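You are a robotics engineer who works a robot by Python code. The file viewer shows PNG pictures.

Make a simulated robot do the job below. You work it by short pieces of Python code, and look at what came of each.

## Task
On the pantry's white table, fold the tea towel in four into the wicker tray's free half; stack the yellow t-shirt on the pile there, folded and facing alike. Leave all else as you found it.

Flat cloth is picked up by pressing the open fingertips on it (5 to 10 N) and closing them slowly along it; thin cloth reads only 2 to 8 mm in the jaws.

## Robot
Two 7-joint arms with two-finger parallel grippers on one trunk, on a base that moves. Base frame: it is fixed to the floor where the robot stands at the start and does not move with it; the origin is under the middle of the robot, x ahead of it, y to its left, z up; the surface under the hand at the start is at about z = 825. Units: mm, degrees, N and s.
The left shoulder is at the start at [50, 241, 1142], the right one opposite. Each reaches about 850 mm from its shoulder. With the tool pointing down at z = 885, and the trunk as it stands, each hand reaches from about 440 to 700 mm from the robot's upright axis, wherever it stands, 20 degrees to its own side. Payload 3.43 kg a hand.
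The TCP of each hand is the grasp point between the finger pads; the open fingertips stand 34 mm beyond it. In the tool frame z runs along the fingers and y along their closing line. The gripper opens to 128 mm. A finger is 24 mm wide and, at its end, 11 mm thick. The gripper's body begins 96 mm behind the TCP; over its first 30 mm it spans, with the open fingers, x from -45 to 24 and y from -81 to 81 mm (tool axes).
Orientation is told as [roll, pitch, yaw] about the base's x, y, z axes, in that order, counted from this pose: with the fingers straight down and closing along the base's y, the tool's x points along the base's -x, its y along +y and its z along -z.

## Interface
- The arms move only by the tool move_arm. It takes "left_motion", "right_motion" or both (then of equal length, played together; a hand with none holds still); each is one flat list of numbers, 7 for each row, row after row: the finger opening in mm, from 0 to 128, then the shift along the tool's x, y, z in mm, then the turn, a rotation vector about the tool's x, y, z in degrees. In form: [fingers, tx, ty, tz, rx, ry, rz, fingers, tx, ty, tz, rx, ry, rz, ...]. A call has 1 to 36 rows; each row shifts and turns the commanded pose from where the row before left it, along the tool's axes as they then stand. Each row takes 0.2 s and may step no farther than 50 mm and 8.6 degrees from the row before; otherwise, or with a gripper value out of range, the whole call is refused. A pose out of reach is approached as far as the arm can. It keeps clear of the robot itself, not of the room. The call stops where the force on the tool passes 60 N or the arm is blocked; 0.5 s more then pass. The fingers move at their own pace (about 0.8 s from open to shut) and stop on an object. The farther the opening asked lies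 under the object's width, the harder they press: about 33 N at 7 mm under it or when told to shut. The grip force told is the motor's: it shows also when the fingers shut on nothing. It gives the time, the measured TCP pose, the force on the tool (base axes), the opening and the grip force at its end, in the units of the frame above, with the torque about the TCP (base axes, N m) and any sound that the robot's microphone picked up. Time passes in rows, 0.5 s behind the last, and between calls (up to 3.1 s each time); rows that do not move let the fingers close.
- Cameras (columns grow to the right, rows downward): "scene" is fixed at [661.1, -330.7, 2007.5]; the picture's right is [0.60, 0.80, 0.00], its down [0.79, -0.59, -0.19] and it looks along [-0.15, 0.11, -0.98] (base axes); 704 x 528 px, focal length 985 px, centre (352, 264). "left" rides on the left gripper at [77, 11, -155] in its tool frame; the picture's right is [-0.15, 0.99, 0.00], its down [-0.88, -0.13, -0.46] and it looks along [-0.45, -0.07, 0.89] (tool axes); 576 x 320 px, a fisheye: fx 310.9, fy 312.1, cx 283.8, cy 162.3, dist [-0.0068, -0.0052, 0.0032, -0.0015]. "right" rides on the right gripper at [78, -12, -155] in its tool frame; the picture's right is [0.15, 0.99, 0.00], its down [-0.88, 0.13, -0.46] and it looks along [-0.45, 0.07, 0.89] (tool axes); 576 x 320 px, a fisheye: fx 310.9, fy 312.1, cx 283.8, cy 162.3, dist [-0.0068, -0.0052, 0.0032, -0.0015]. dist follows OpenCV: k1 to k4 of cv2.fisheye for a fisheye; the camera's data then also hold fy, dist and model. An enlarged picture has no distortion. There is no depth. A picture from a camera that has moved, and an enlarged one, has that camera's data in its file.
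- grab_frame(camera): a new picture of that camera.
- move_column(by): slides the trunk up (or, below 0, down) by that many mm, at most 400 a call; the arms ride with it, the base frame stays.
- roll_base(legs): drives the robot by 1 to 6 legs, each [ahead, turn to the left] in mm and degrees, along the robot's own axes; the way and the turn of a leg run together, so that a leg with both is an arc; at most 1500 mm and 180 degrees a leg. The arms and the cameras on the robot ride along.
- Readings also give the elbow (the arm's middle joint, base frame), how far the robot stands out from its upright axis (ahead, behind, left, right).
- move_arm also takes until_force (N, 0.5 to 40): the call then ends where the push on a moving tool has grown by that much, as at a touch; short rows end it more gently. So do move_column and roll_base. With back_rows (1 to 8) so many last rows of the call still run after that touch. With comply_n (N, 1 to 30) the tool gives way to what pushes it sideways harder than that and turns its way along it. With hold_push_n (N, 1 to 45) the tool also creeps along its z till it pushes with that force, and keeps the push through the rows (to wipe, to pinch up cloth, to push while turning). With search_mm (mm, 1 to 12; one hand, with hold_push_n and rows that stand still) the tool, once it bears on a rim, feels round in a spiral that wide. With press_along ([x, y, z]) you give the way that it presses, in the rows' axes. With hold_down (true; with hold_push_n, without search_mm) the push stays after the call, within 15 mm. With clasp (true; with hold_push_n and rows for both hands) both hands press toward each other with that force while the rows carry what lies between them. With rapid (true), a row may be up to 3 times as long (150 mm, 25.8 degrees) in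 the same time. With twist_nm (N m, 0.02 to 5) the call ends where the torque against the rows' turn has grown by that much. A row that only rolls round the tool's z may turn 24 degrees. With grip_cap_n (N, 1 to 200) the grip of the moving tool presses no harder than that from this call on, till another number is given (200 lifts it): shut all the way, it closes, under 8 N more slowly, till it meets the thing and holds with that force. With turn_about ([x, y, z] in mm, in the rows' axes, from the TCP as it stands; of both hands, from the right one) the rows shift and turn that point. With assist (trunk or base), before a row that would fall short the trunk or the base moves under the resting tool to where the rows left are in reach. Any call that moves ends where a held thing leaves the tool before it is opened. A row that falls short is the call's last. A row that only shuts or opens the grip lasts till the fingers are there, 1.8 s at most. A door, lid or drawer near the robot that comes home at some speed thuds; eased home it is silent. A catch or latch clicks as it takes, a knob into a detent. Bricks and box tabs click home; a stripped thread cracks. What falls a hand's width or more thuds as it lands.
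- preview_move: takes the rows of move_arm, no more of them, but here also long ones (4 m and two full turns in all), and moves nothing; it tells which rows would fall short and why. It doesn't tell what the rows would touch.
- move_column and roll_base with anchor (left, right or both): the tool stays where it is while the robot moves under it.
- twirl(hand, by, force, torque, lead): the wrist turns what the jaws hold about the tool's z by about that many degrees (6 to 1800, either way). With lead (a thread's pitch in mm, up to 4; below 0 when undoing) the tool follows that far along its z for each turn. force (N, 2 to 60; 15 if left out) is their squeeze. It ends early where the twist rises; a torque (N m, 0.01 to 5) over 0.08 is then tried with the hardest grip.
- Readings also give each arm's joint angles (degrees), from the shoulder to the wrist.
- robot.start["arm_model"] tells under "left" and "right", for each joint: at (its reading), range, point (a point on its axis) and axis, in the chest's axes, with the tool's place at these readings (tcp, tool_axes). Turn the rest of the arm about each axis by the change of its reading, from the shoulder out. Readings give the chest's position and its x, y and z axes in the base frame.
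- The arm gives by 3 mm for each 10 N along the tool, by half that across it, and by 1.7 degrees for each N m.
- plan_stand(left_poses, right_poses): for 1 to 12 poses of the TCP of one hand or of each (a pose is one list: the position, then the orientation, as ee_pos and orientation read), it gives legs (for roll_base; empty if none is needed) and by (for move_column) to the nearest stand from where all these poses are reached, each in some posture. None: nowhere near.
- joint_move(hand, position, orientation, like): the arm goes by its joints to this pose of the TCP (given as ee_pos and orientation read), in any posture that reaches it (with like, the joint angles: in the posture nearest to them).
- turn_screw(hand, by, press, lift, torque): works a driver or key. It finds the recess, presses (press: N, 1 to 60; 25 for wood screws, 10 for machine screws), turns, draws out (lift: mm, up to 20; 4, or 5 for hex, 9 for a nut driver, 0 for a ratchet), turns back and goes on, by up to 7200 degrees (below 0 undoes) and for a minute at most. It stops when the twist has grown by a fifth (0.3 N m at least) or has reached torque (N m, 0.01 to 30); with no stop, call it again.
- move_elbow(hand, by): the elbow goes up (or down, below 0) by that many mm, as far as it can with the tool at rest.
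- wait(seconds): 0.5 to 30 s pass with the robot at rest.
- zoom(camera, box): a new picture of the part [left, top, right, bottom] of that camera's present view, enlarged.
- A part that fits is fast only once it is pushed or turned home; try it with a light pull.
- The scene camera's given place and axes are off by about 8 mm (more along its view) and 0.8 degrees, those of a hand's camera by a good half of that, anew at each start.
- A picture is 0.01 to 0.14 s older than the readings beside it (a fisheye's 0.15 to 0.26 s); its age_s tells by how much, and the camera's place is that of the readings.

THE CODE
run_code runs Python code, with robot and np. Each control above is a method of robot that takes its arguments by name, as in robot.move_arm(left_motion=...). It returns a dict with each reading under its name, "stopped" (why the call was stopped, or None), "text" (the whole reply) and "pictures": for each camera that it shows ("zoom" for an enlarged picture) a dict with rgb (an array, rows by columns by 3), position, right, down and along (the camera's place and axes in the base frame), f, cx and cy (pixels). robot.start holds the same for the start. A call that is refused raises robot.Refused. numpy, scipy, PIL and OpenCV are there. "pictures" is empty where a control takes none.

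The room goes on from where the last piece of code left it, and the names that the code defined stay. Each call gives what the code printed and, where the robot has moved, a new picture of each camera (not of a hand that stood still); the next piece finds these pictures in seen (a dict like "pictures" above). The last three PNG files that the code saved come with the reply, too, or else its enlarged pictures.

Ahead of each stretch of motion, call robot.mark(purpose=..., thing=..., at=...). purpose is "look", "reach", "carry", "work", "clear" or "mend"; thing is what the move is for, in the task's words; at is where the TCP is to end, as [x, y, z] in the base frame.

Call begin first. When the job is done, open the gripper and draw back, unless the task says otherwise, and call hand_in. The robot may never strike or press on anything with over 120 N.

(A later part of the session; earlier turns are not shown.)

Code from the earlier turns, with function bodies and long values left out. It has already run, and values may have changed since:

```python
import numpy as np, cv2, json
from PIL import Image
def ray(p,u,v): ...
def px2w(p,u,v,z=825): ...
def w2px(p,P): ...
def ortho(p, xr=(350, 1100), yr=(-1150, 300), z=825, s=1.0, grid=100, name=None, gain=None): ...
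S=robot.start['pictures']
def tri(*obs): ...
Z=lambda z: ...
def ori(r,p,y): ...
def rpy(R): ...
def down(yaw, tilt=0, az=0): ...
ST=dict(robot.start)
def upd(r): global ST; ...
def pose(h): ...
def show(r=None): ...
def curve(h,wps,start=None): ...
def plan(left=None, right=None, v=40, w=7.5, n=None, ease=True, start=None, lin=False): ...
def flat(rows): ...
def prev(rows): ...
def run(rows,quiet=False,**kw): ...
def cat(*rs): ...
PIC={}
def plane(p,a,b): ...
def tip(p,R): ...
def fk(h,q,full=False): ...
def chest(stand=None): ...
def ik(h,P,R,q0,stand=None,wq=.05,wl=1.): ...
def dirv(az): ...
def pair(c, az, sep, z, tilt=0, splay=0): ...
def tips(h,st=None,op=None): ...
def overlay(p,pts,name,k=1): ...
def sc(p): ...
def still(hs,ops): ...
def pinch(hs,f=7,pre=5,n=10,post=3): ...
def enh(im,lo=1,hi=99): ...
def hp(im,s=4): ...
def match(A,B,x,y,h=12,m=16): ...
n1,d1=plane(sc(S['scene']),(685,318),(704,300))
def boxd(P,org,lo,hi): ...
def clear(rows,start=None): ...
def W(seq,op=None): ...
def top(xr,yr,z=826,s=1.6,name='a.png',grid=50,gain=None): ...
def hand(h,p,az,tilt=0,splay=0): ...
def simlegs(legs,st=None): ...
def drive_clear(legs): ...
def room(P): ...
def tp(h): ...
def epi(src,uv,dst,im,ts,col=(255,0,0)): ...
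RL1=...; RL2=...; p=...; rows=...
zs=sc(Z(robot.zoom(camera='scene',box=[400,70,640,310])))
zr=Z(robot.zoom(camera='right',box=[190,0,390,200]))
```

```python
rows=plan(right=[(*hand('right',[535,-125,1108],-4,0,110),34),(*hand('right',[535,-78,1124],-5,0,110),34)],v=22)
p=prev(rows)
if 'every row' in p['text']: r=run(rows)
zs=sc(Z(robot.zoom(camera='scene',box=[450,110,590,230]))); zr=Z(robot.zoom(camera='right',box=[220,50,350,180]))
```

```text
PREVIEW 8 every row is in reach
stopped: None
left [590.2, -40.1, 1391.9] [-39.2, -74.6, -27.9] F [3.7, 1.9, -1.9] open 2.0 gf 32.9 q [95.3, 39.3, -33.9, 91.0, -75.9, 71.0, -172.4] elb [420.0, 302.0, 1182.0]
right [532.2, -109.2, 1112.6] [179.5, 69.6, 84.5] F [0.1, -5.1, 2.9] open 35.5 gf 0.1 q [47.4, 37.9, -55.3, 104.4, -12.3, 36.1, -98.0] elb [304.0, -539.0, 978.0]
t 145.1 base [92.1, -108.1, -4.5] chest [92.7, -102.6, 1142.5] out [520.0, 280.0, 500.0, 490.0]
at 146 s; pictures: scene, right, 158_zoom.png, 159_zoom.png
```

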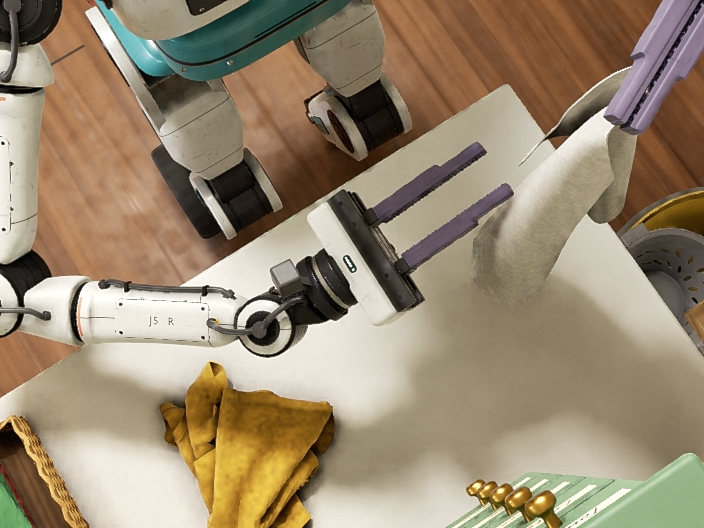

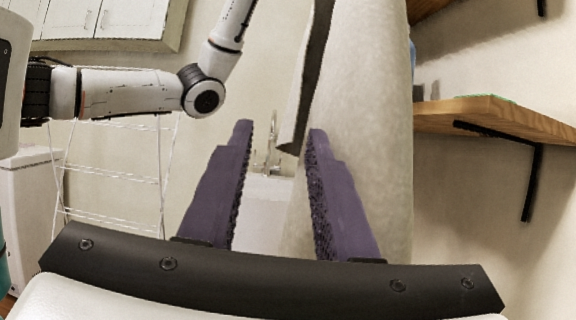

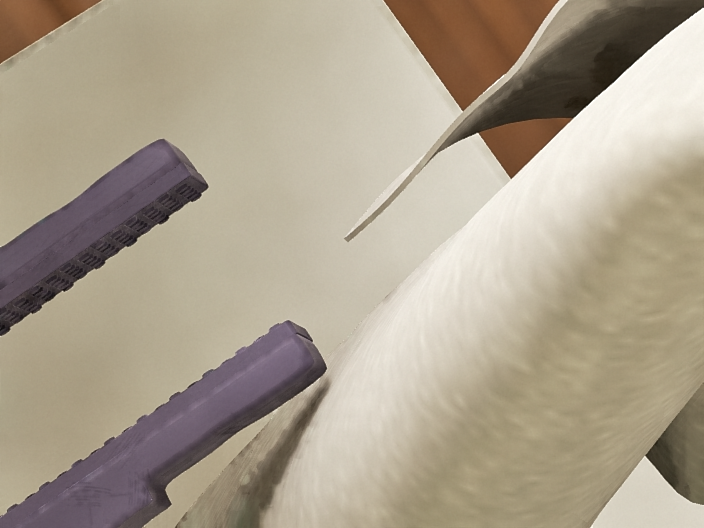

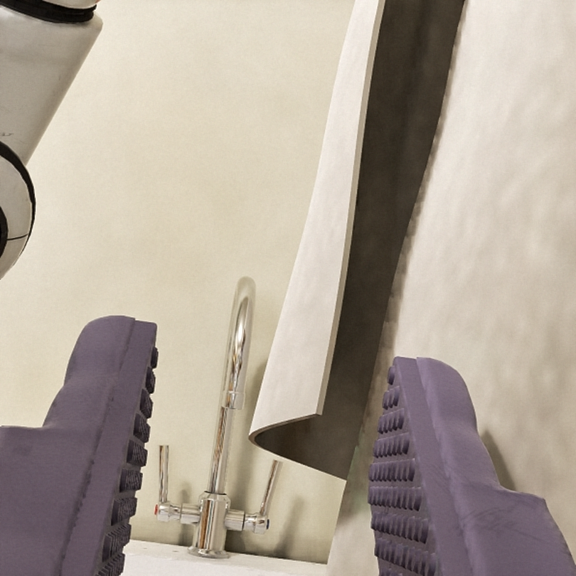

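```python
r=run(plan(right=[(*hand('right',[538,-31,1141],-4,0,110),34)],v=18))
r=run(still(['right'],[16,0,0]))
def pair2(c,az,sep,z,tilt=0,sl=0,sr=0):
    return {'left':pair(c,az,sep,z,tilt,sl)['left'],'right':pair(c,az,sep,z,tilt,sr)['right']}
if ST['right_opening']>0.8:
    H=pair2((500,-135),22,245,1265,50,0,15)
    RLm=down(25,72,-35)
    rows=plan(left=[(np.array([560,-25,1365]),RLm,0),(*H['left'],0)],right=[(*hand('right',[535,-150,1185],5,20,70),0),(*H['right'],0)],v=30,w=7)
    clear(rows); p=prev(rows)
```

```text
stopped: None
left [590.1, -40.1, 1392.0] [-39.2, -74.6, -28.0] F [3.7, 1.8, -2.0] open 2.0 gf 33.0 q [95.3, 39.3, -33.9, 91.0, -75.9, 71.0, -172.4] elb [420.0, 302.0, 1182.0]
right [535.9, -63.1, 1128.8] [-179.8, 69.9, 86.2] F [-1.6, -4.6, 3.0] open 35.5 gf 0.0 q [52.2, 31.3, -58.7, 102.5, -14.8, 31.2, -95.2] elb [334.0, -511.0, 983.0]
t 147.3 base [92.1, -108.1, -4.5] chest [92.6, -102.7, 1142.5] out [520.0, 280.0, 500.0, 460.0]
stopped: None
left [590.2, -40.1, 1391.9] [-39.2, -74.5, -27.9] F [3.7, 1.9, -1.9] open 2.0 gf 33.3 q [95.2, 39.3, -33.9, 91.0, -75.9, 71.0, -172.4] elb [420.0, 302.0, 1182.0]
right [536.0, -63.1, 1128.9] [-179.1, 70.4, 86.9] F [-0.8, -4.1, 1.7] open 2.0 gf 32.9 q [52.6, 31.6, -59.0, 102.7, -14.8, 30.9, -94.6] elb [334.0, -512.0, 985.0]
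t 149.1 base [92.1, -108.1, -4.5] chest [92.7, -102.6, 1142.5] out [520.0, 280.0, 500.0, 460.0]
CLEAR {'left': (116, 0, 'body low', 1286), 'right': (116, 6, 'body low', 992)}
PREVIEW 23 left hand would fall short: row 22, 23 (row 22: the arm would meet the robot's body; short by 10.0 mm and 4.0 degrees; no clear posture reaches the last pose from here; it does with the base -100.0 mm ahead and 0.0 to the left; it does with the tool turned by [-9.0, -4.0, -12.0] degrees about the base axes; with assist the robot looks for a place from which the rows are in reach)
at 150 s; pictures: scene, right
```

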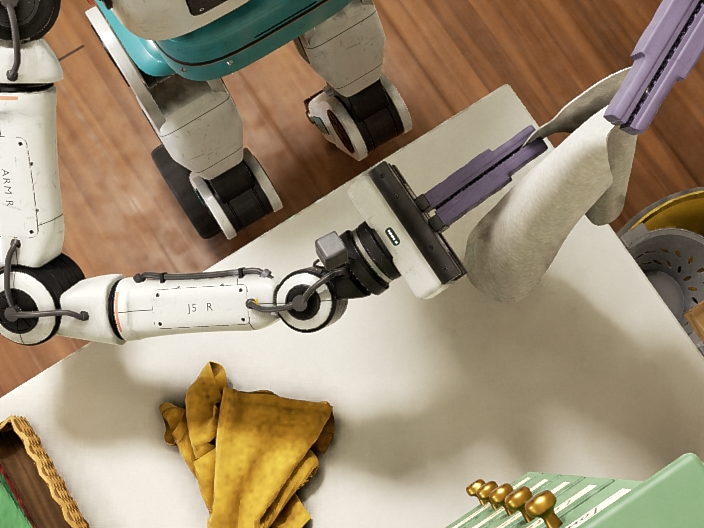

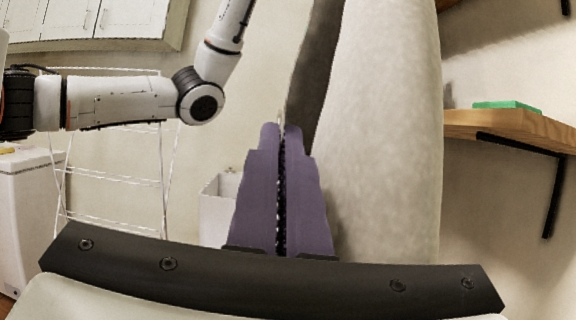

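```python
AZ=22; u=dirv(AZ); Cc=np.array([585,-105,0.])
def at(s_,z,sep,tilt,sl=0,sr=15,az=None): return pair2((Cc+s_*u)[:2],AZ if az is None else az,sep,z,tilt,sl,sr)
for tl,sl in [(30,5),(25,10),(20,10)]:
    H=at(-105,1262,245,tl,sl)
    RLm=down(25,66,-35)
    rowsH=plan(left=[(np.array([560,-15,1365]),RLm,0),(*H['left'],0)],right=[(*hand('right',[535,-150,1185],5,15,70),0),(*H['right'],0)],v=30,w=7)
    seq=[at(-85,1205,250,tl,sl),at(10,1110,250,38,sl),at(100,1022,250,42,sl),at(20,925,250,36,sl),at(-70,840,250,30,sl)]
    rowsU=plan(**W(seq,0),v=30,start=H)
    print(tl,sl); clear(rowsH); clear(rowsU,H)
    p=prev(rowsH); 
    rowsUc=plan(**W(seq,0),v=48,start=H,ease=False,lin=True); rowsHc=plan(left=[(np.array([560,-15,1365]),RLm,0),(*H['left'],0)],right=[(*hand('right',[535,-150,1185],5,15,70),0),(*H['right'],0)],v=45,w=8.4,ease=False)
    p=prev(cat(rowsHc,rowsUc))
```

```text
30 5
CLEAR {'left': (117, 0, 'body low', 1326), 'right': (113, 8, 'body low', 992)}
CLEAR {'left': (136, 11, 'body low', 908), 'right': (16, 11, 'body low', 904)}
PREVIEW 24 every row is in reach
PREVIEW 31 every row is in reach
25 10
CLEAR {'left': (117, 0, 'body low', 1326), 'right': (113, 8, 'body low', 992)}
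CLEAR {'left': (140, 11, 'body low', 907), 'right': (16, 11, 'body low', 904)}
PREVIEW 24 every row is in reach
PREVIEW 31 every row is in reach
20 10
CLEAR {'left': (117, 0, 'body low', 1325), 'right': (113, 8, 'body low', 992)}
CLEAR {'left': (140, 11, 'body low', 907), 'right': (16, 11, 'body low', 904)}
PREVIEW 25 every row is in reach
PREVIEW 31 every row is in reach
at 150 s; pictures: scene
```

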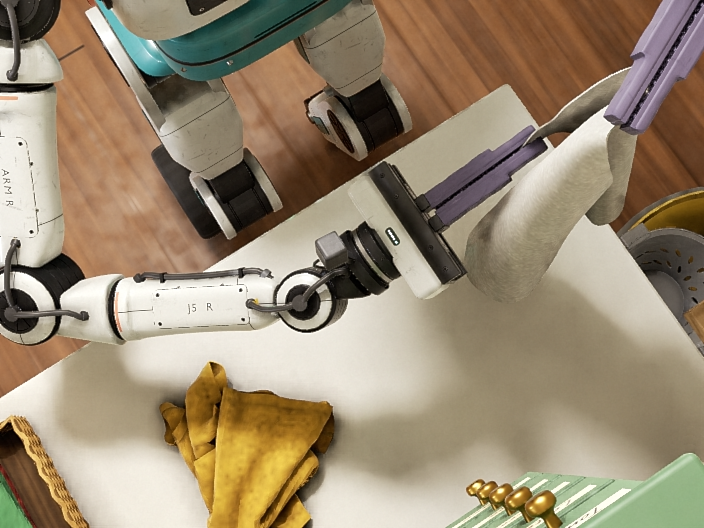

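```python
H=at(-105,1262,245,30,5)
rowsH=plan(left=[(np.array([560,-15,1365]),RLm,0),(*H['left'],0)],right=[(*hand('right',[535,-150,1185],5,15,70),0),(*H['right'],0)],v=30,w=7)
robot.mark(purpose='work',thing='tea towel',at=[425,-35,1290])
r=run(rowsH); upd(robot.wait(seconds=1.0)); show()
```

```text
stopped: None
left [424.8, -34.3, 1291.7] [-30.1, 4.0, 109.2] F [-1.3, -1.1, -3.8] open 2.0 gf 32.9 q [152.0, 23.1, -85.8, 98.5, -58.7, 109.6, 12.1] elb [306.0, 226.0, 1402.0]
right [520.4, -273.2, 1290.1] [30.9, 13.0, -60.4] F [1.1, 0.0, 1.9] open 2.0 gf 33.2 q [131.2, 42.7, -80.6, 87.8, -57.8, 92.4, -62.2] elb [287.0, -556.0, 1304.0]
t 155.2 base [92.1, -108.1, -4.5] chest [92.7, -102.8, 1142.3] out [470.0, 280.0, 400.0, 500.0]
left [425.0, -33.9, 1291.9] [-30.2, 4.0, 109.1] F [-1.3, -1.0, -3.8] open 2.0 gf 33.0 q [152.0, 23.2, -85.8, 98.6, -58.8, 109.6, 12.0] elb [306.0, 226.0, 1401.0]
right [520.6, -272.7, 1290.0] [30.9, 13.1, -60.4] F [0.5, 0.2, 1.7] open 2.0 gf 32.9 q [131.2, 42.7, -80.6, 87.8, -57.8, 92.3, -62.2] elb [287.0, -556.0, 1303.0]
t 156.7 base [92.1, -108.1, -4.5] chest [92.7, -102.7, 1142.3] out [470.0, 280.0, 400.0, 500.0]
at 157 s; pictures: scene, right, left
```

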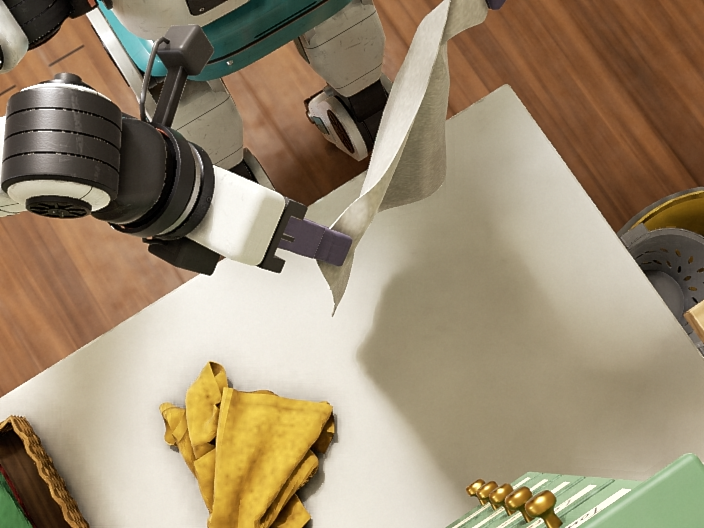

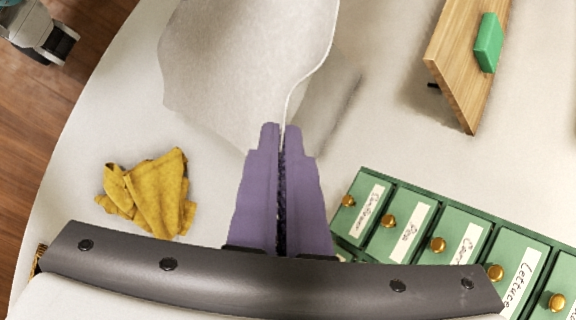

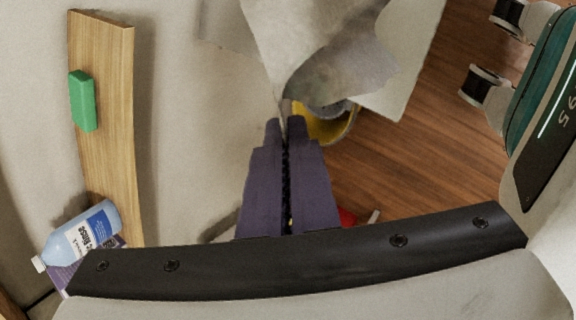

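```python
print(tri((seen['right'],164,106),(sc(seen['scene']),333,316)))
zs=sc(Z(robot.zoom(camera='scene',box=[290,0,520,330]))); Image.fromarray(enh(zs['rgb'])).save('a.png')
zl=Z(robot.zoom(camera='left',box=[220,0,440,160])); Image.fromarray(enh(zl['rgb'])).save('b.png')
```

```text
(array([ 527.2, -270.2,  896.5]), [2.9, 2.9])
at 159 s; pictures: a.png, b.png
```

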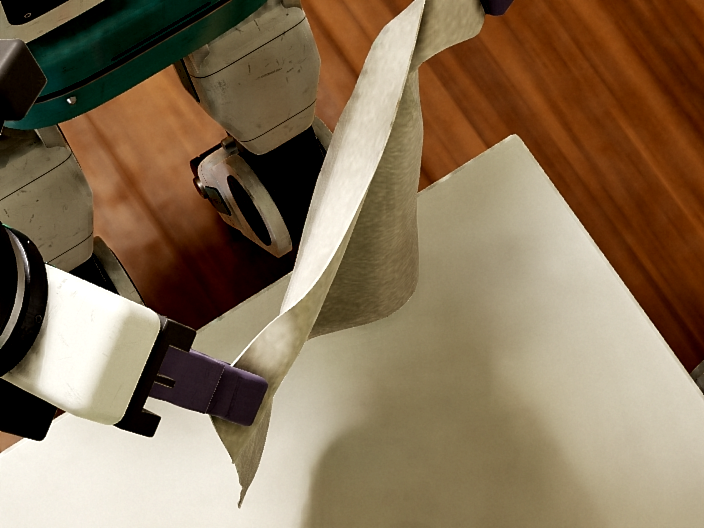

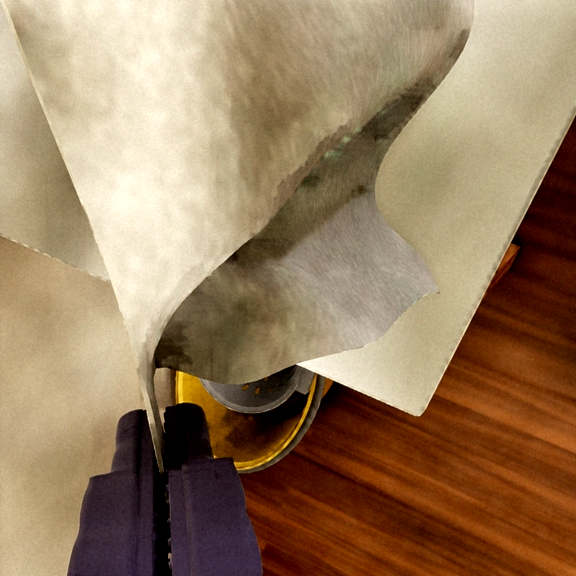

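```python
for sl in (-18,-10,0):
    seq=[at(-118,1228,268,30,sl*.7,15),at(-100,1190,272,32,sl,15),at(0,1098,272,44,sl,10),at(98,1008,272,54,sl,6)]
    rows=plan(**W(seq,0),v=20); c=clear(rows); p=prev(rows)
    if 'every row' in p['text']: print(sl); break
if 'every row' in p['text'] and min(v[0] for v in c.values())>=25: r=run(rows)
zp=top((380,780),(-340,100),s=1.8,gain=(90,1.6))
```

```text
CLEAR {'left': (143, 19, 'body low', 1014), 'right': (51, 19, 'body low', 1018)}
PREVIEW 20 left hand would fall short: row 4, 5 (row 4: the arm would meet the robot's body; short by 15.0 mm and 3.0 degrees; another posture of the arm reaches the last pose; with assist the robot looks for a place from which the rows are in reach)
CLEAR {'left': (154, 18, 'body low', 1017), 'right': (51, 18, 'body low', 1018)}
PREVIEW 19 every row is in reach
-10
stopped: None
left [601.4, 41.2, 1026.7] [-54.3, -5.9, 120.6] F [-5.2, -3.7, -6.3] open 2.0 gf 33.4 q [130.4, 14.9, -126.9, 118.2, -105.5, 89.6, 37.8] elb [405.0, 179.0, 1330.0]
right [703.2, -206.3, 1028.5] [54.5, 3.5, -62.8] F [0.9, 0.4, 2.6] open 2.0 gf 32.7 q [99.2, 38.7, -97.7, 101.8, -118.9, 41.3, -40.2] elb [360.0, -545.0, 1180.0]
t 163.3 base [92.1, -108.1, -4.5] chest [92.7, -102.6, 1142.2] out [650.0, 280.0, 370.0, 480.0]
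at 164 s; pictures: scene, right, left, a.png
```

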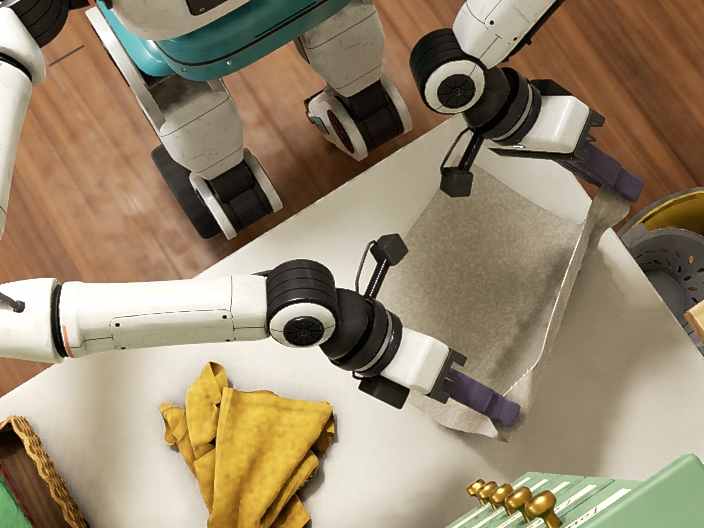

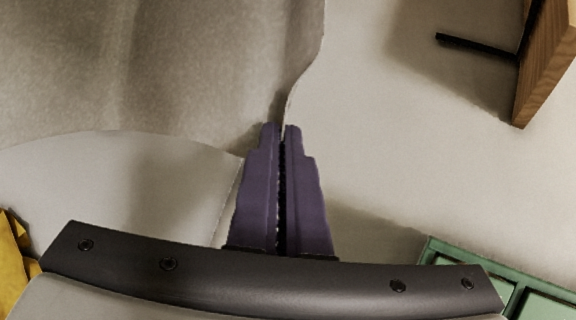

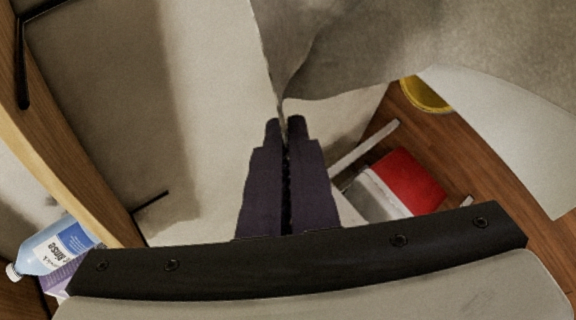

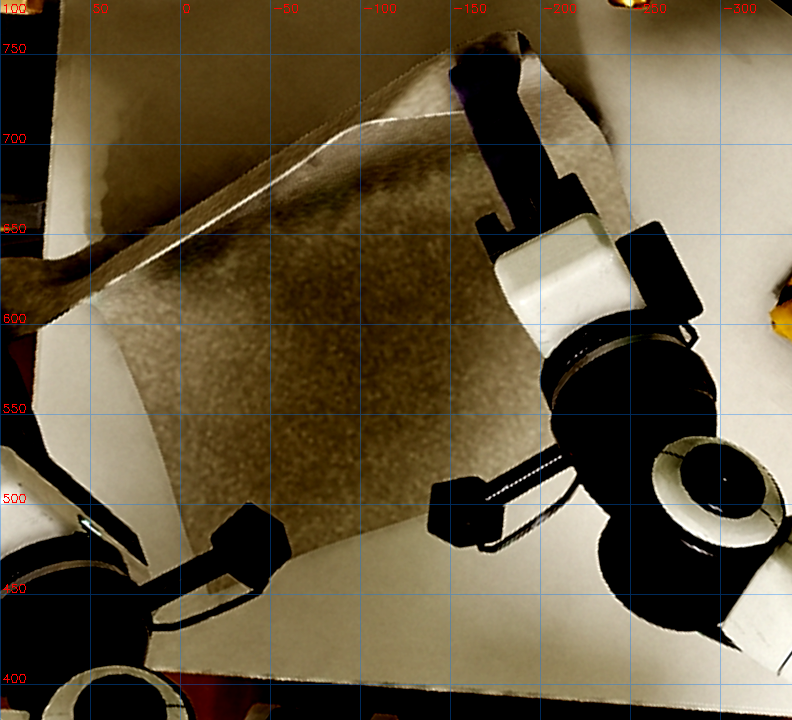

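```python
seq=[pair2((625,-103),20,272,958,50,-8,8),pair2((565,-131),18,272,885,46,-5,10)]
rows=plan(**W(seq,0),v=20); c=clear(rows); p=prev(rows)
if 'every row' in p['text']: r=run(rows)
gl=robot.grab_frame(camera='left')['pictures']['left']; gr=robot.grab_frame(camera='right')['pictures']['right']
a=ortho(gl,xr=(380,780),yr=(-360,100),z=827,s=1.3,grid=50,gain=(40,2.2)); b=ortho(gr,xr=(380,780),yr=(-360,100),z=827,s=1.3,grid=50,gain=(60,1.6))
Image.fromarray(np.hstack([a,b])).save('b.png')
zp=top((380,780),(-360,100),s=1.8,gain=(90,1.6))
```

```text
CLEAR {'left': (158, 0, 'body low', 915), 'right': (55, 0, 'body low', 914)}
PREVIEW 11 every row is in reach
stopped: None
left [501.7, -13.3, 909.2] [-46.2, -3.2, 111.7] F [-1.5, -4.5, -4.5] open 2.0 gf 33.1 q [117.4, 3.8, -126.1, 129.9, -111.8, 88.3, 60.8] elb [442.0, 116.0, 1275.0]
right [584.8, -272.2, 908.1] [46.6, 7.0, -64.9] F [0.0, 0.4, 3.2] open 2.0 gf 33.0 q [89.0, 57.9, -103.9, 123.7, -133.4, 40.7, -30.9] elb [284.0, -613.0, 1134.0]
t 166.5 base [92.1, -108.0, -4.5] chest [92.7, -102.6, 1142.3] out [540.0, 280.0, 320.0, 560.0]
at 167 s; pictures: scene, right, left, b.png, a.png
```

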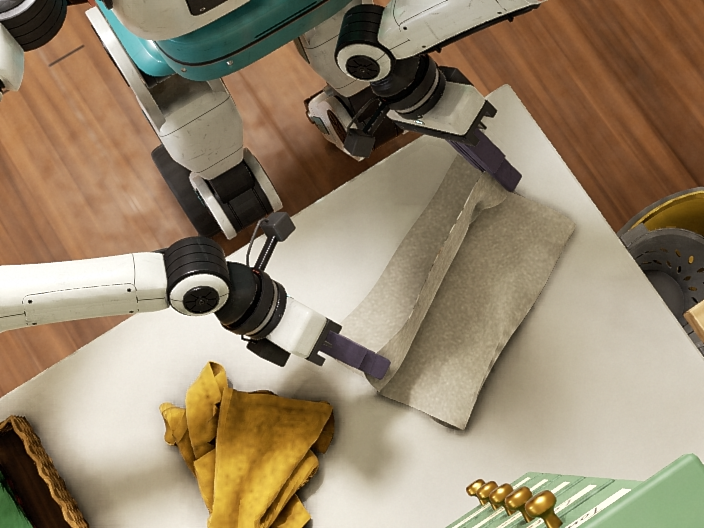

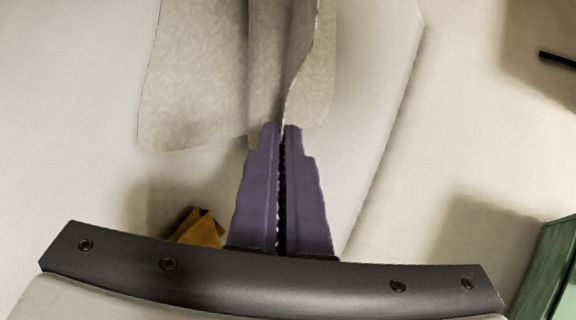

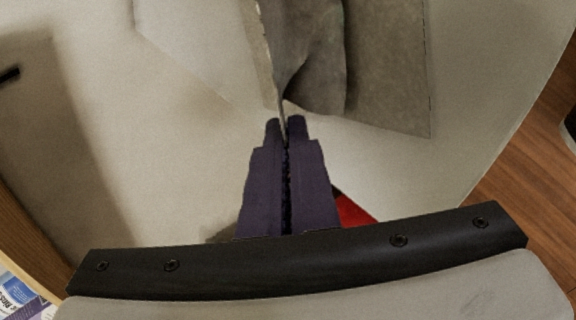

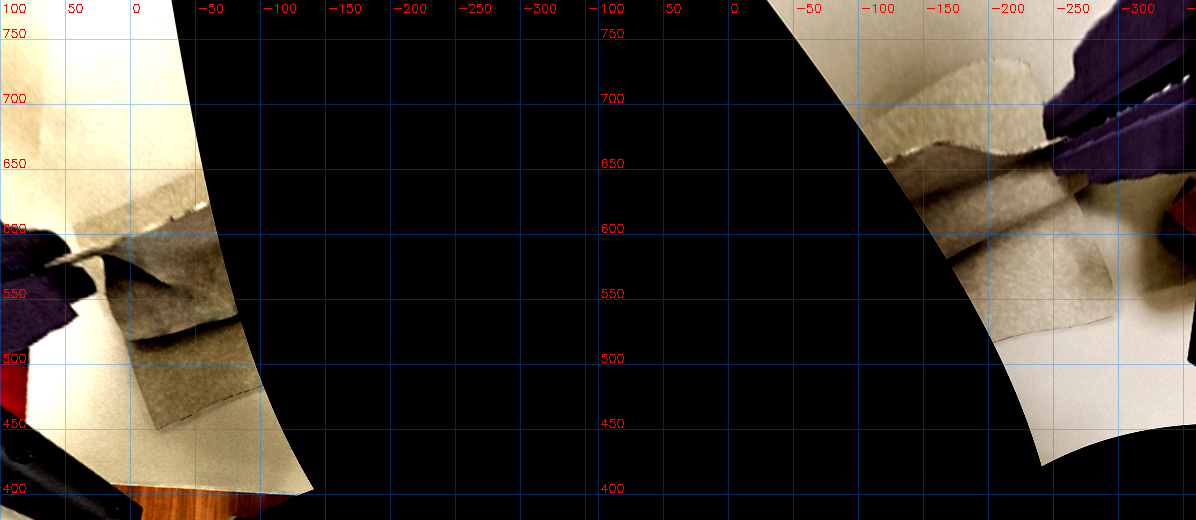

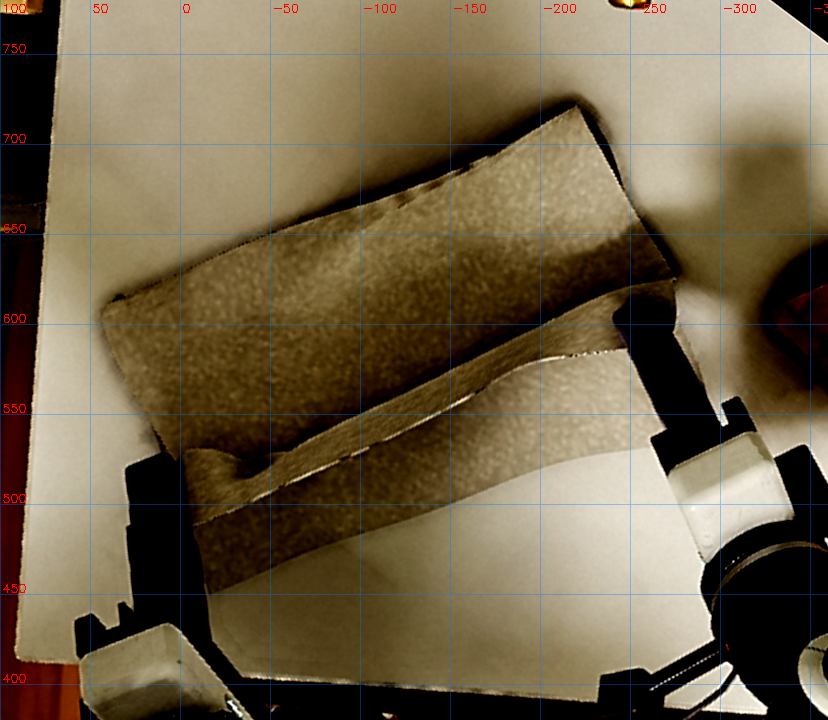

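```python
s1=pair2((531,-145),18,272,841,45,-3,8)
r=run(plan(**W([s1],0),v=16))
robot.mark(purpose='clear',thing='tea towel',at=[440,-30,970])
s2=pair2((500,-155),18,274,866,43,-3,8); s3=pair2((500,-155),12,285,940,22,0,8)
rows=cat(still(['left','right'],[22]),plan(left=[(*s2['left'],22),(*s3['left'],60)],right=[(*s2['right'],22),(*s3['right'],60)],v=22))
for h in rows: rows[h][:4,0]=22
p=prev(rows)
if 'every row' in p['text']: run(rows)
zp=top((380,780),(-360,100),s=1.8,gain=(90,1.6))
```

```text
stopped: None
left [467.8, -24.9, 865.0] [-45.2, -1.8, 109.9] F [-1.2, -6.2, -5.1] open 2.0 gf 32.4 q [110.0, -2.3, -128.5, 131.1, -116.8, 90.3, 70.5] elb [453.0, 82.0, 1236.0]
right [551.1, -285.3, 865.6] [45.3, 6.0, -65.7] F [0.0, 3.9, 5.4] open 2.0 gf 33.0 q [81.5, 61.6, -104.7, 127.9, -144.9, 41.5, -26.1] elb [264.0, -622.0, 1113.0]
t 168.2 base [92.1, -108.1, -4.5] chest [92.7, -102.6, 1142.3] out [500.0, 280.0, 300.0, 570.0]
PREVIEW 9 every row is in reach
stopped: None
left [456.5, -17.5, 971.7] [-21.8, -0.2, 102.0] F [-1.8, -0.8, -2.2] open 60.1 gf 0.0 q [121.9, 28.6, -107.8, 134.2, -90.1, 80.4, 29.4] elb [413.0, 246.0, 1285.0]
right [519.7, -304.0, 970.9] [22.0, 6.9, -75.6] F [1.6, -1.4, 0.8] open 60.1 gf 0.0 q [104.2, 56.6, -96.7, 124.3, -93.3, 70.4, -38.2] elb [285.0, -609.0, 1185.0]
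t 172.2 base [92.1, -108.1, -4.5] chest [92.6, -102.8, 1141.9] out [490.0, 280.0, 440.0, 550.0]
at 172 s; pictures: scene, right, left, a.png
```

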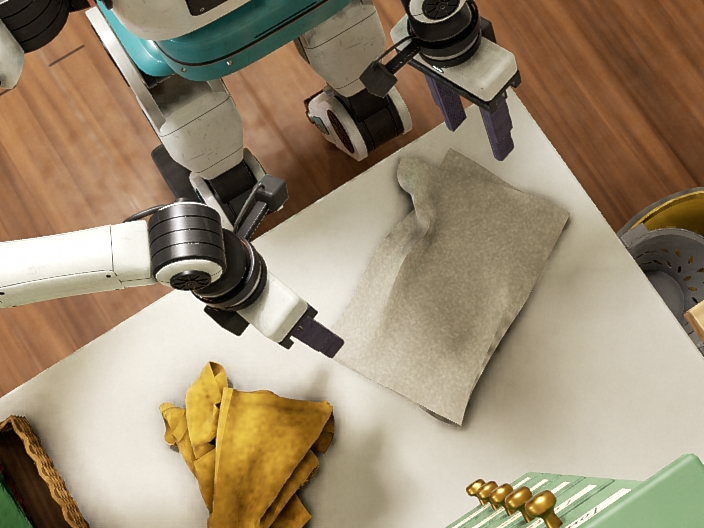

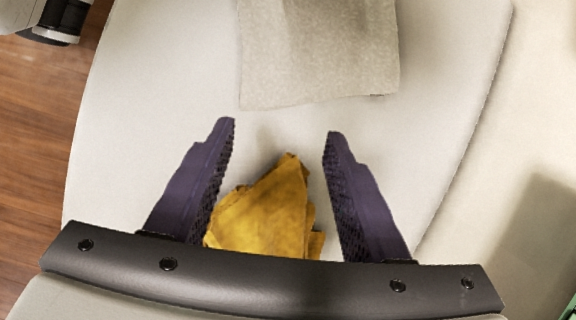

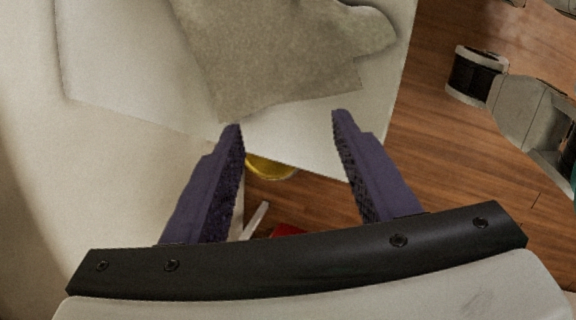

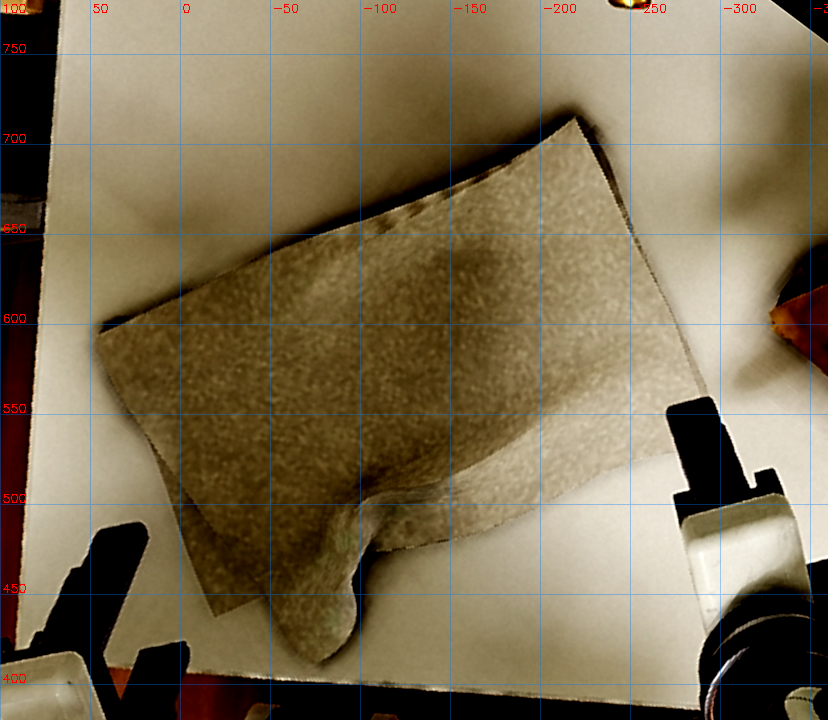

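```python
zs=sc(Z(robot.zoom(camera='scene',box=[350,135,490,285]))); Image.fromarray(enh(zs['rgb'])).save('a.png')
zl=Z(robot.zoom(camera='left',box=[280,0,410,115])); Image.fromarray(enh(zl['rgb'])).save('b.png')
zr=Z(robot.zoom(camera='right',box=[220,0,410,125])); Image.fromarray(enh(zr['rgb'])).save('c.png')
```

```text
at 172 s; pictures: a.png, b.png, c.png
```

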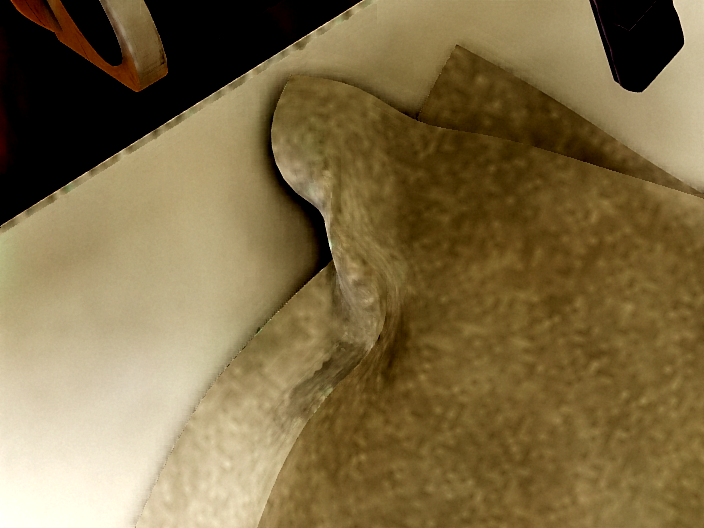

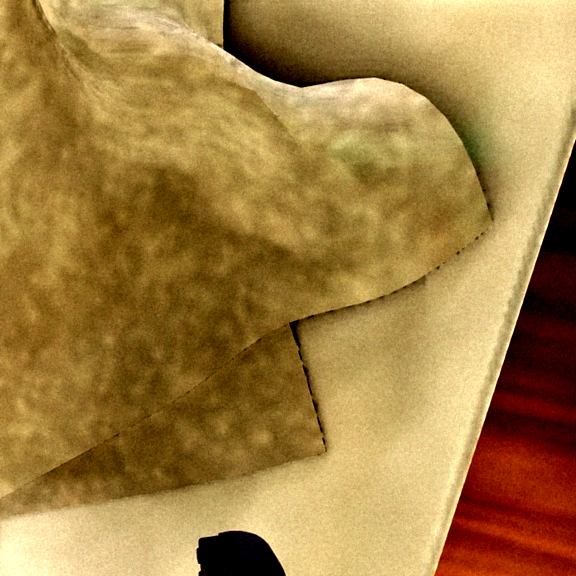

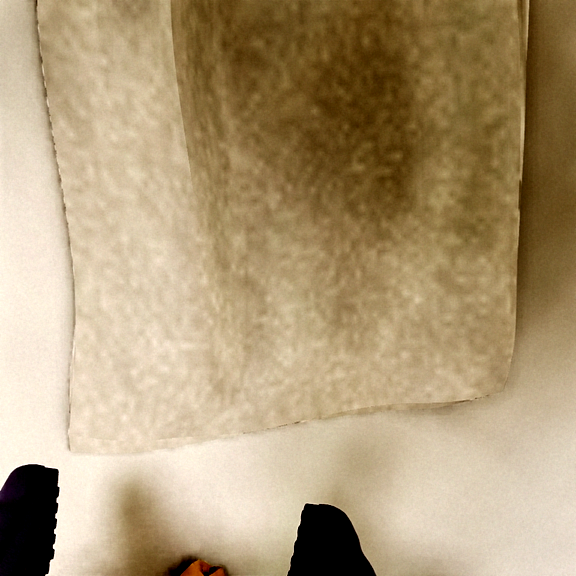

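```python
print('right corner',px2w(seen['right'],240,108,828).round())
AZ2=-66.5; PL=np.array([632.,-102,0]); PR=np.array([512.,-156.5,0]); CC=(PL+PR)/2
seq=[pair((530,-145),-25,235,935,8,5),pair((565,-132),-60,165,890,0,9)]
rows=plan(left=[(*seq[0]['left'],70),(*seq[1]['left'],78),(*hand('left',PL+[0,0,852],AZ2,0,9),78)],right=[(*seq[0]['right'],70),(*seq[1]['right'],78),(*hand('right',PR+[0,0,852],AZ2,0,12),78)],v=35)
c=clear(rows); p=prev(rows)
robot.mark(purpose='reach',thing='tea towel',at=[637,-100,863])
if 'every row' in p['text'] and min(v[0] for v in c.values())>=15: run(rows)
gl=robot.grab_frame(camera='left')['pictures']['left']; gr=robot.grab_frame(camera='right')['pictures']['right']
zl=Z(robot.zoom(camera='left',box=[130,0,440,220])); Image.fromarray(enh(zl['rgb'])).save('b.png')
zr=Z(robot.zoom(camera='right',box=[130,0,440,220])); Image.fromarray(enh(zr['rgb'])).save('c.png')
a=ortho(gl,xr=(380,780),yr=(-340,100),z=829,s=1.3,grid=50,gain=(40,2.2)); b=ortho(gr,xr=(380,780),yr=(-340,100),z=829,s=1.3,grid=50,gain=(60,1.6))
Image.fromarray(np.hstack([a,b])).save('a.png')
```

```text
right corner [ 533. -301.  828.]
CLEAR {'left': (1, 11, 'body low', 968), 'right': (172, 0, 'body low', 965)}
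PREVIEW 14 every row is in reach
at 172 s; pictures: scene, b.png, c.png, a.png
```

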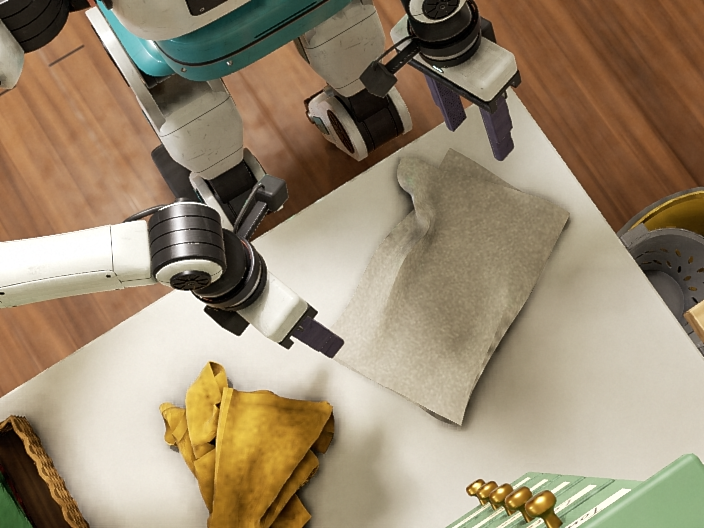

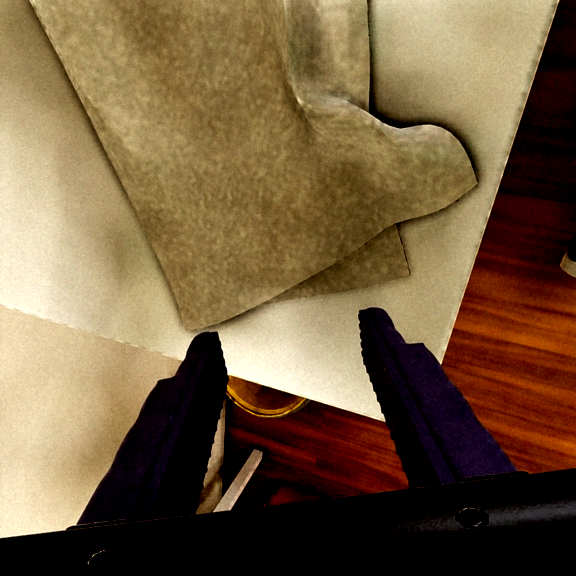

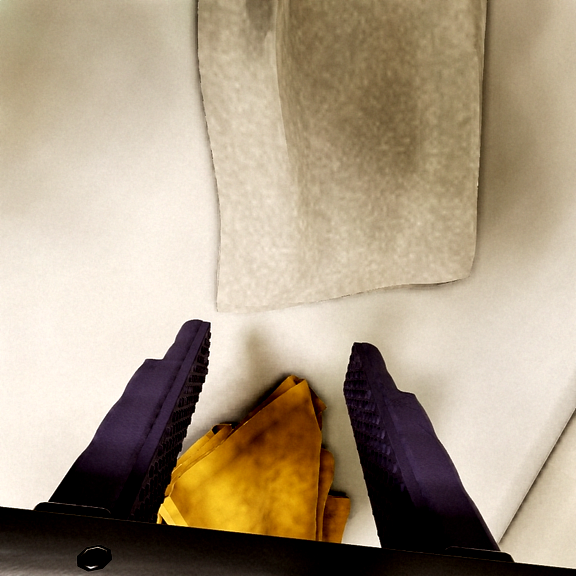

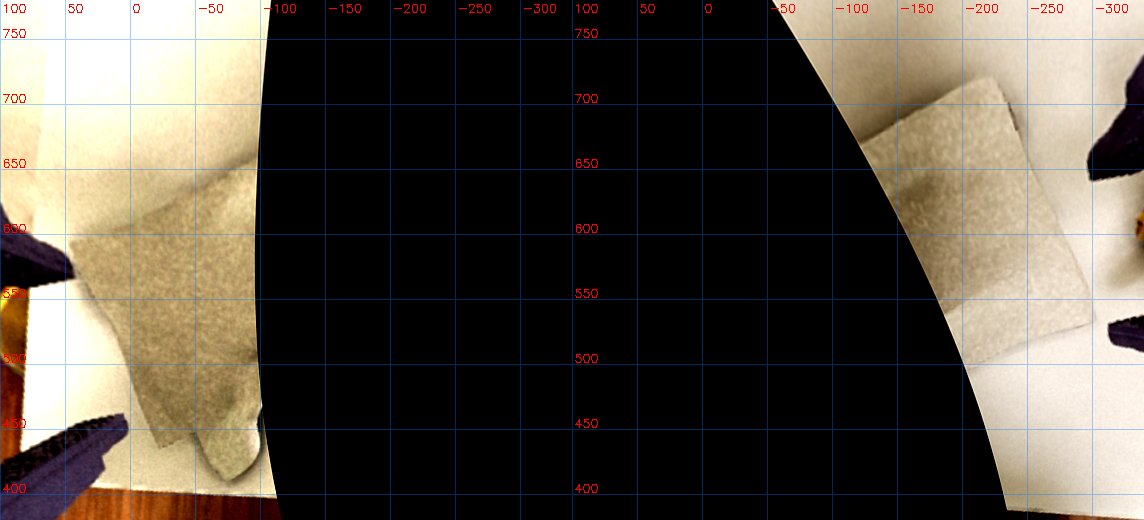

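```python
import os
fs=sorted(f for f in os.listdir('.') if f.endswith('.png')); print(fs[-60:])
for uv in [(485,288),(485,302),(575,250),(575,275)]:
    d=ray(PIC['c2a'],*uv); o=PIC['c2a']['position']; t=(d1-n1@o)/(n1@d); print('shelf',(o+t*d).round())
print(tri((PIC['l4'],12,269),(sc(S['scene']),685,318)))
im=Image.open([f for f in fs if 'left' in f][-5]); print(im.info)
```

```text
['a.png', 'b.png', 'c.png']
shelf [ 711.  328. 1164.]
shelf [ 713.  326. 1152.]
shelf [ 726.  136. 1180.]
shelf [ 728.  132. 1165.]
(array([ 740.1,  -59.8, 1203.5]), [2.2, 2.2])
Traceback (most recent call last):
  File "code67", line 7, in <module>
    im=Image.open([f for f in fs if 'left' in f][-5]); print(im.info)
                  ~~~~~~~~~~~~~~~~~~~~~~~~~~~~~~^^^^
IndexError: list index out of range
at 172 s; pictures: none, as the robot has not moved
```

```python
def room(P):
    o=np.array([765,-228,0.])
    return np.minimum.reduce([boxd(P,o,[0,-680,1115],[200,5,1520]),boxd(P,o,[-30,-640,1128],[200,-25,1480]),boxd(P,np.array([738,-56,0.]),[0,0,1175],[230,400,1600])])
seq=[pair((520,-145),-25,235,915,8,5),pair2((555,-135),-58,165,875,0,5,12)]
rows=plan(left=[(*seq[0]['left'],70),(*seq[1]['left'],78),(*hand('left',PL+[0,0,855],AZ2,0,7),78)],right=[(*seq[0]['right'],70),(*seq[1]['right'],78),(*hand('right',PR+[0,0,855],AZ2,0,14),78)],v=35)
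c=clear(rows); p=prev(rows)
if 'every row' in p['text'] and min(v[0] for v in c.values())>=15: run(rows)
gl=robot.grab_frame(camera='left')['pictures']['left']; gr=robot.grab_frame(camera='right')['pictures']['right']
zr=Z(robot.zoom(camera='right',box=[160,0,410,220])); Image.fromarray(enh(zr['rgb'])).save('c.png')
a=ortho(gl,xr=(380,780),yr=(-340,100),z=829,s=1.3,grid=50,gain=(40,2.2)); b=ortho(gr,xr=(380,780),yr=(-340,100),z=829,s=1.3,grid=50,gain=(60,1.6))
Image.fromarray(np.hstack([a,b])).save('a.png')
```

```text
CLEAR {'left': (31, 11, 'body low', 972), 'right': (174, 0, 'body low', 966)}
PREVIEW 13 every row is in reach
stopped: None
left [635.0, -99.7, 888.1] [-0.1, 7.1, 23.3] F [-0.4, 0.6, 1.5] open 78.8 gf 0.1 q [94.5, 9.6, -102.9, 60.4, -73.1, 83.2, -103.5] elb [472.0, 142.0, 1162.0]
right [505.4, -159.7, 888.0] [0.1, 14.1, -156.9] F [1.0, -1.1, 2.4] open 78.0 gf 0.1 q [96.4, 23.2, -101.5, 113.3, -101.1, 73.2, 64.7] elb [405.0, -474.0, 1171.0]
t 175.5 base [92.1, -108.1, -4.5] chest [92.7, -102.7, 1142.5] out [620.0, 280.0, 340.0, 400.0]
at 176 s; pictures: scene, right, left, c.png, a.png
```

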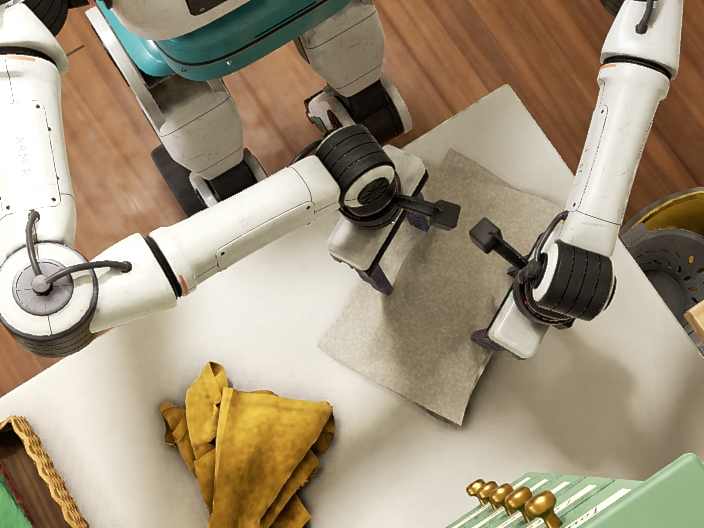

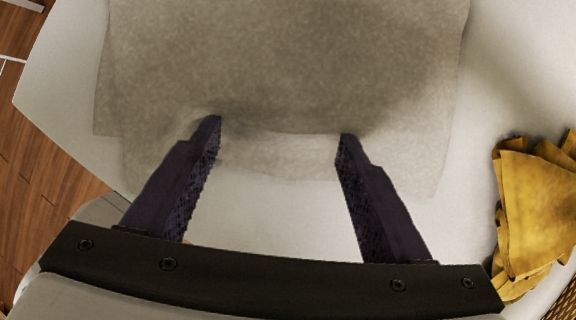

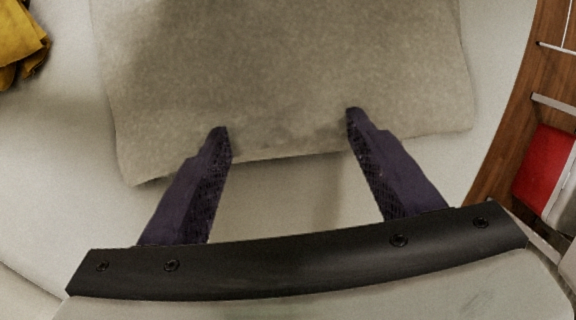

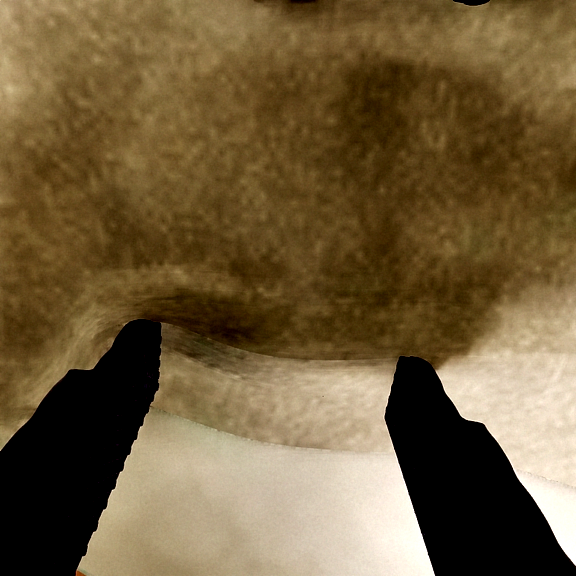

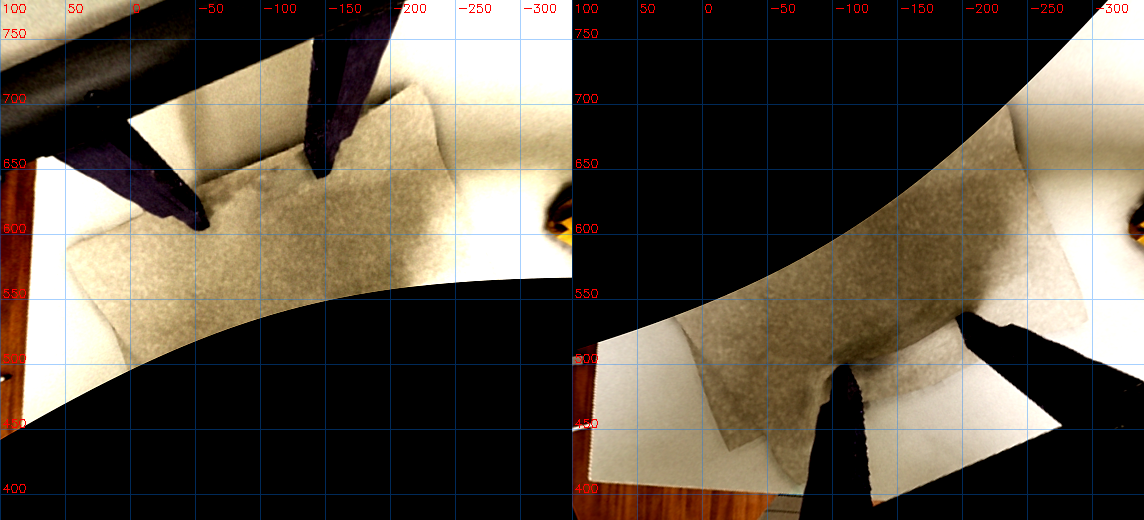

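```python
xr=(380,880); yr=(-340,120)
REF=hp(ortho(sc(S['scene']),xr,yr,s=1,grid=0),3)
def locate(p,P,z=829,h=13,angs=range(0,360,3),top=2):
    I=hp(ortho(p,(P[0]-40,P[0]+40),(P[1]-40,P[1]+40),z=z,s=1,grid=0),3); I=cv2.GaussianBlur(I,(0,0),.6); res=[]
    for mir in (0,1):
        J=I[:,::-1].copy() if mir else I
        for a in angs:
            T=cv2.warpAffine(J,cv2.getRotationMatrix2D((39.5,39.5),a,1),(80,80))[40-h:40+h,40-h:40+h]
            M=cv2.matchTemplate(REF,T,cv2.TM_CCOEFF_NORMED); _,v,_,l=cv2.minMaxLoc(M)
            res.append((round(v,2),mir,a,xr[1]-l[1]-h,yr[1]-l[0]-h))
    res.sort(reverse=True); return res[:top]
zs=sc(Z(robot.zoom(camera='scene',box=[310,140,580,430])))
for P in [(520,-215),(545,-265),(600,-220),(650,-200),(560,-150),(550,-30),(462,-25)]:
    print(P,locate(zs,P) if P not in [(560,-150)] else locate(gr,P))
for P in [(497,-150),(505,-175)]: print(P,locate(gr,P,h=11))
```

```text
(520, -215) [(1.0, 1, 357, 833, 103), (1.0, 1, 351, 843, 94)]
(545, -265) [(1.0, 1, 357, 862, -276), (1.0, 1, 351, 847, 91)]
(600, -220) [(1.0, 1, 357, 860, 80), (1.0, 1, 351, 865, 76)]
(650, -200) [(1.0, 1, 351, 842, 95), (1.0, 1, 339, 840, 97)]
(560, -150) [(1.0, 1, 351, 847, 91), (1.0, 1, 348, 855, 85)]
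(550, -30) [(1.0, 1, 357, 852, -289), (1.0, 1, 354, 854, 86)]
(462, -25) [(1.0, 1, 354, 847, 91), (1.0, 1, 345, 838, 99)]
(497, -150) [(1.0, 1, 357, 863, 74), (1.0, 1, 354, 849, 86)]
(505, -175) [(1.0, 1, 357, 839, -302), (1.0, 1, 354, 859, 77)]
at 176 s; pictures: 208_zoom.png
```

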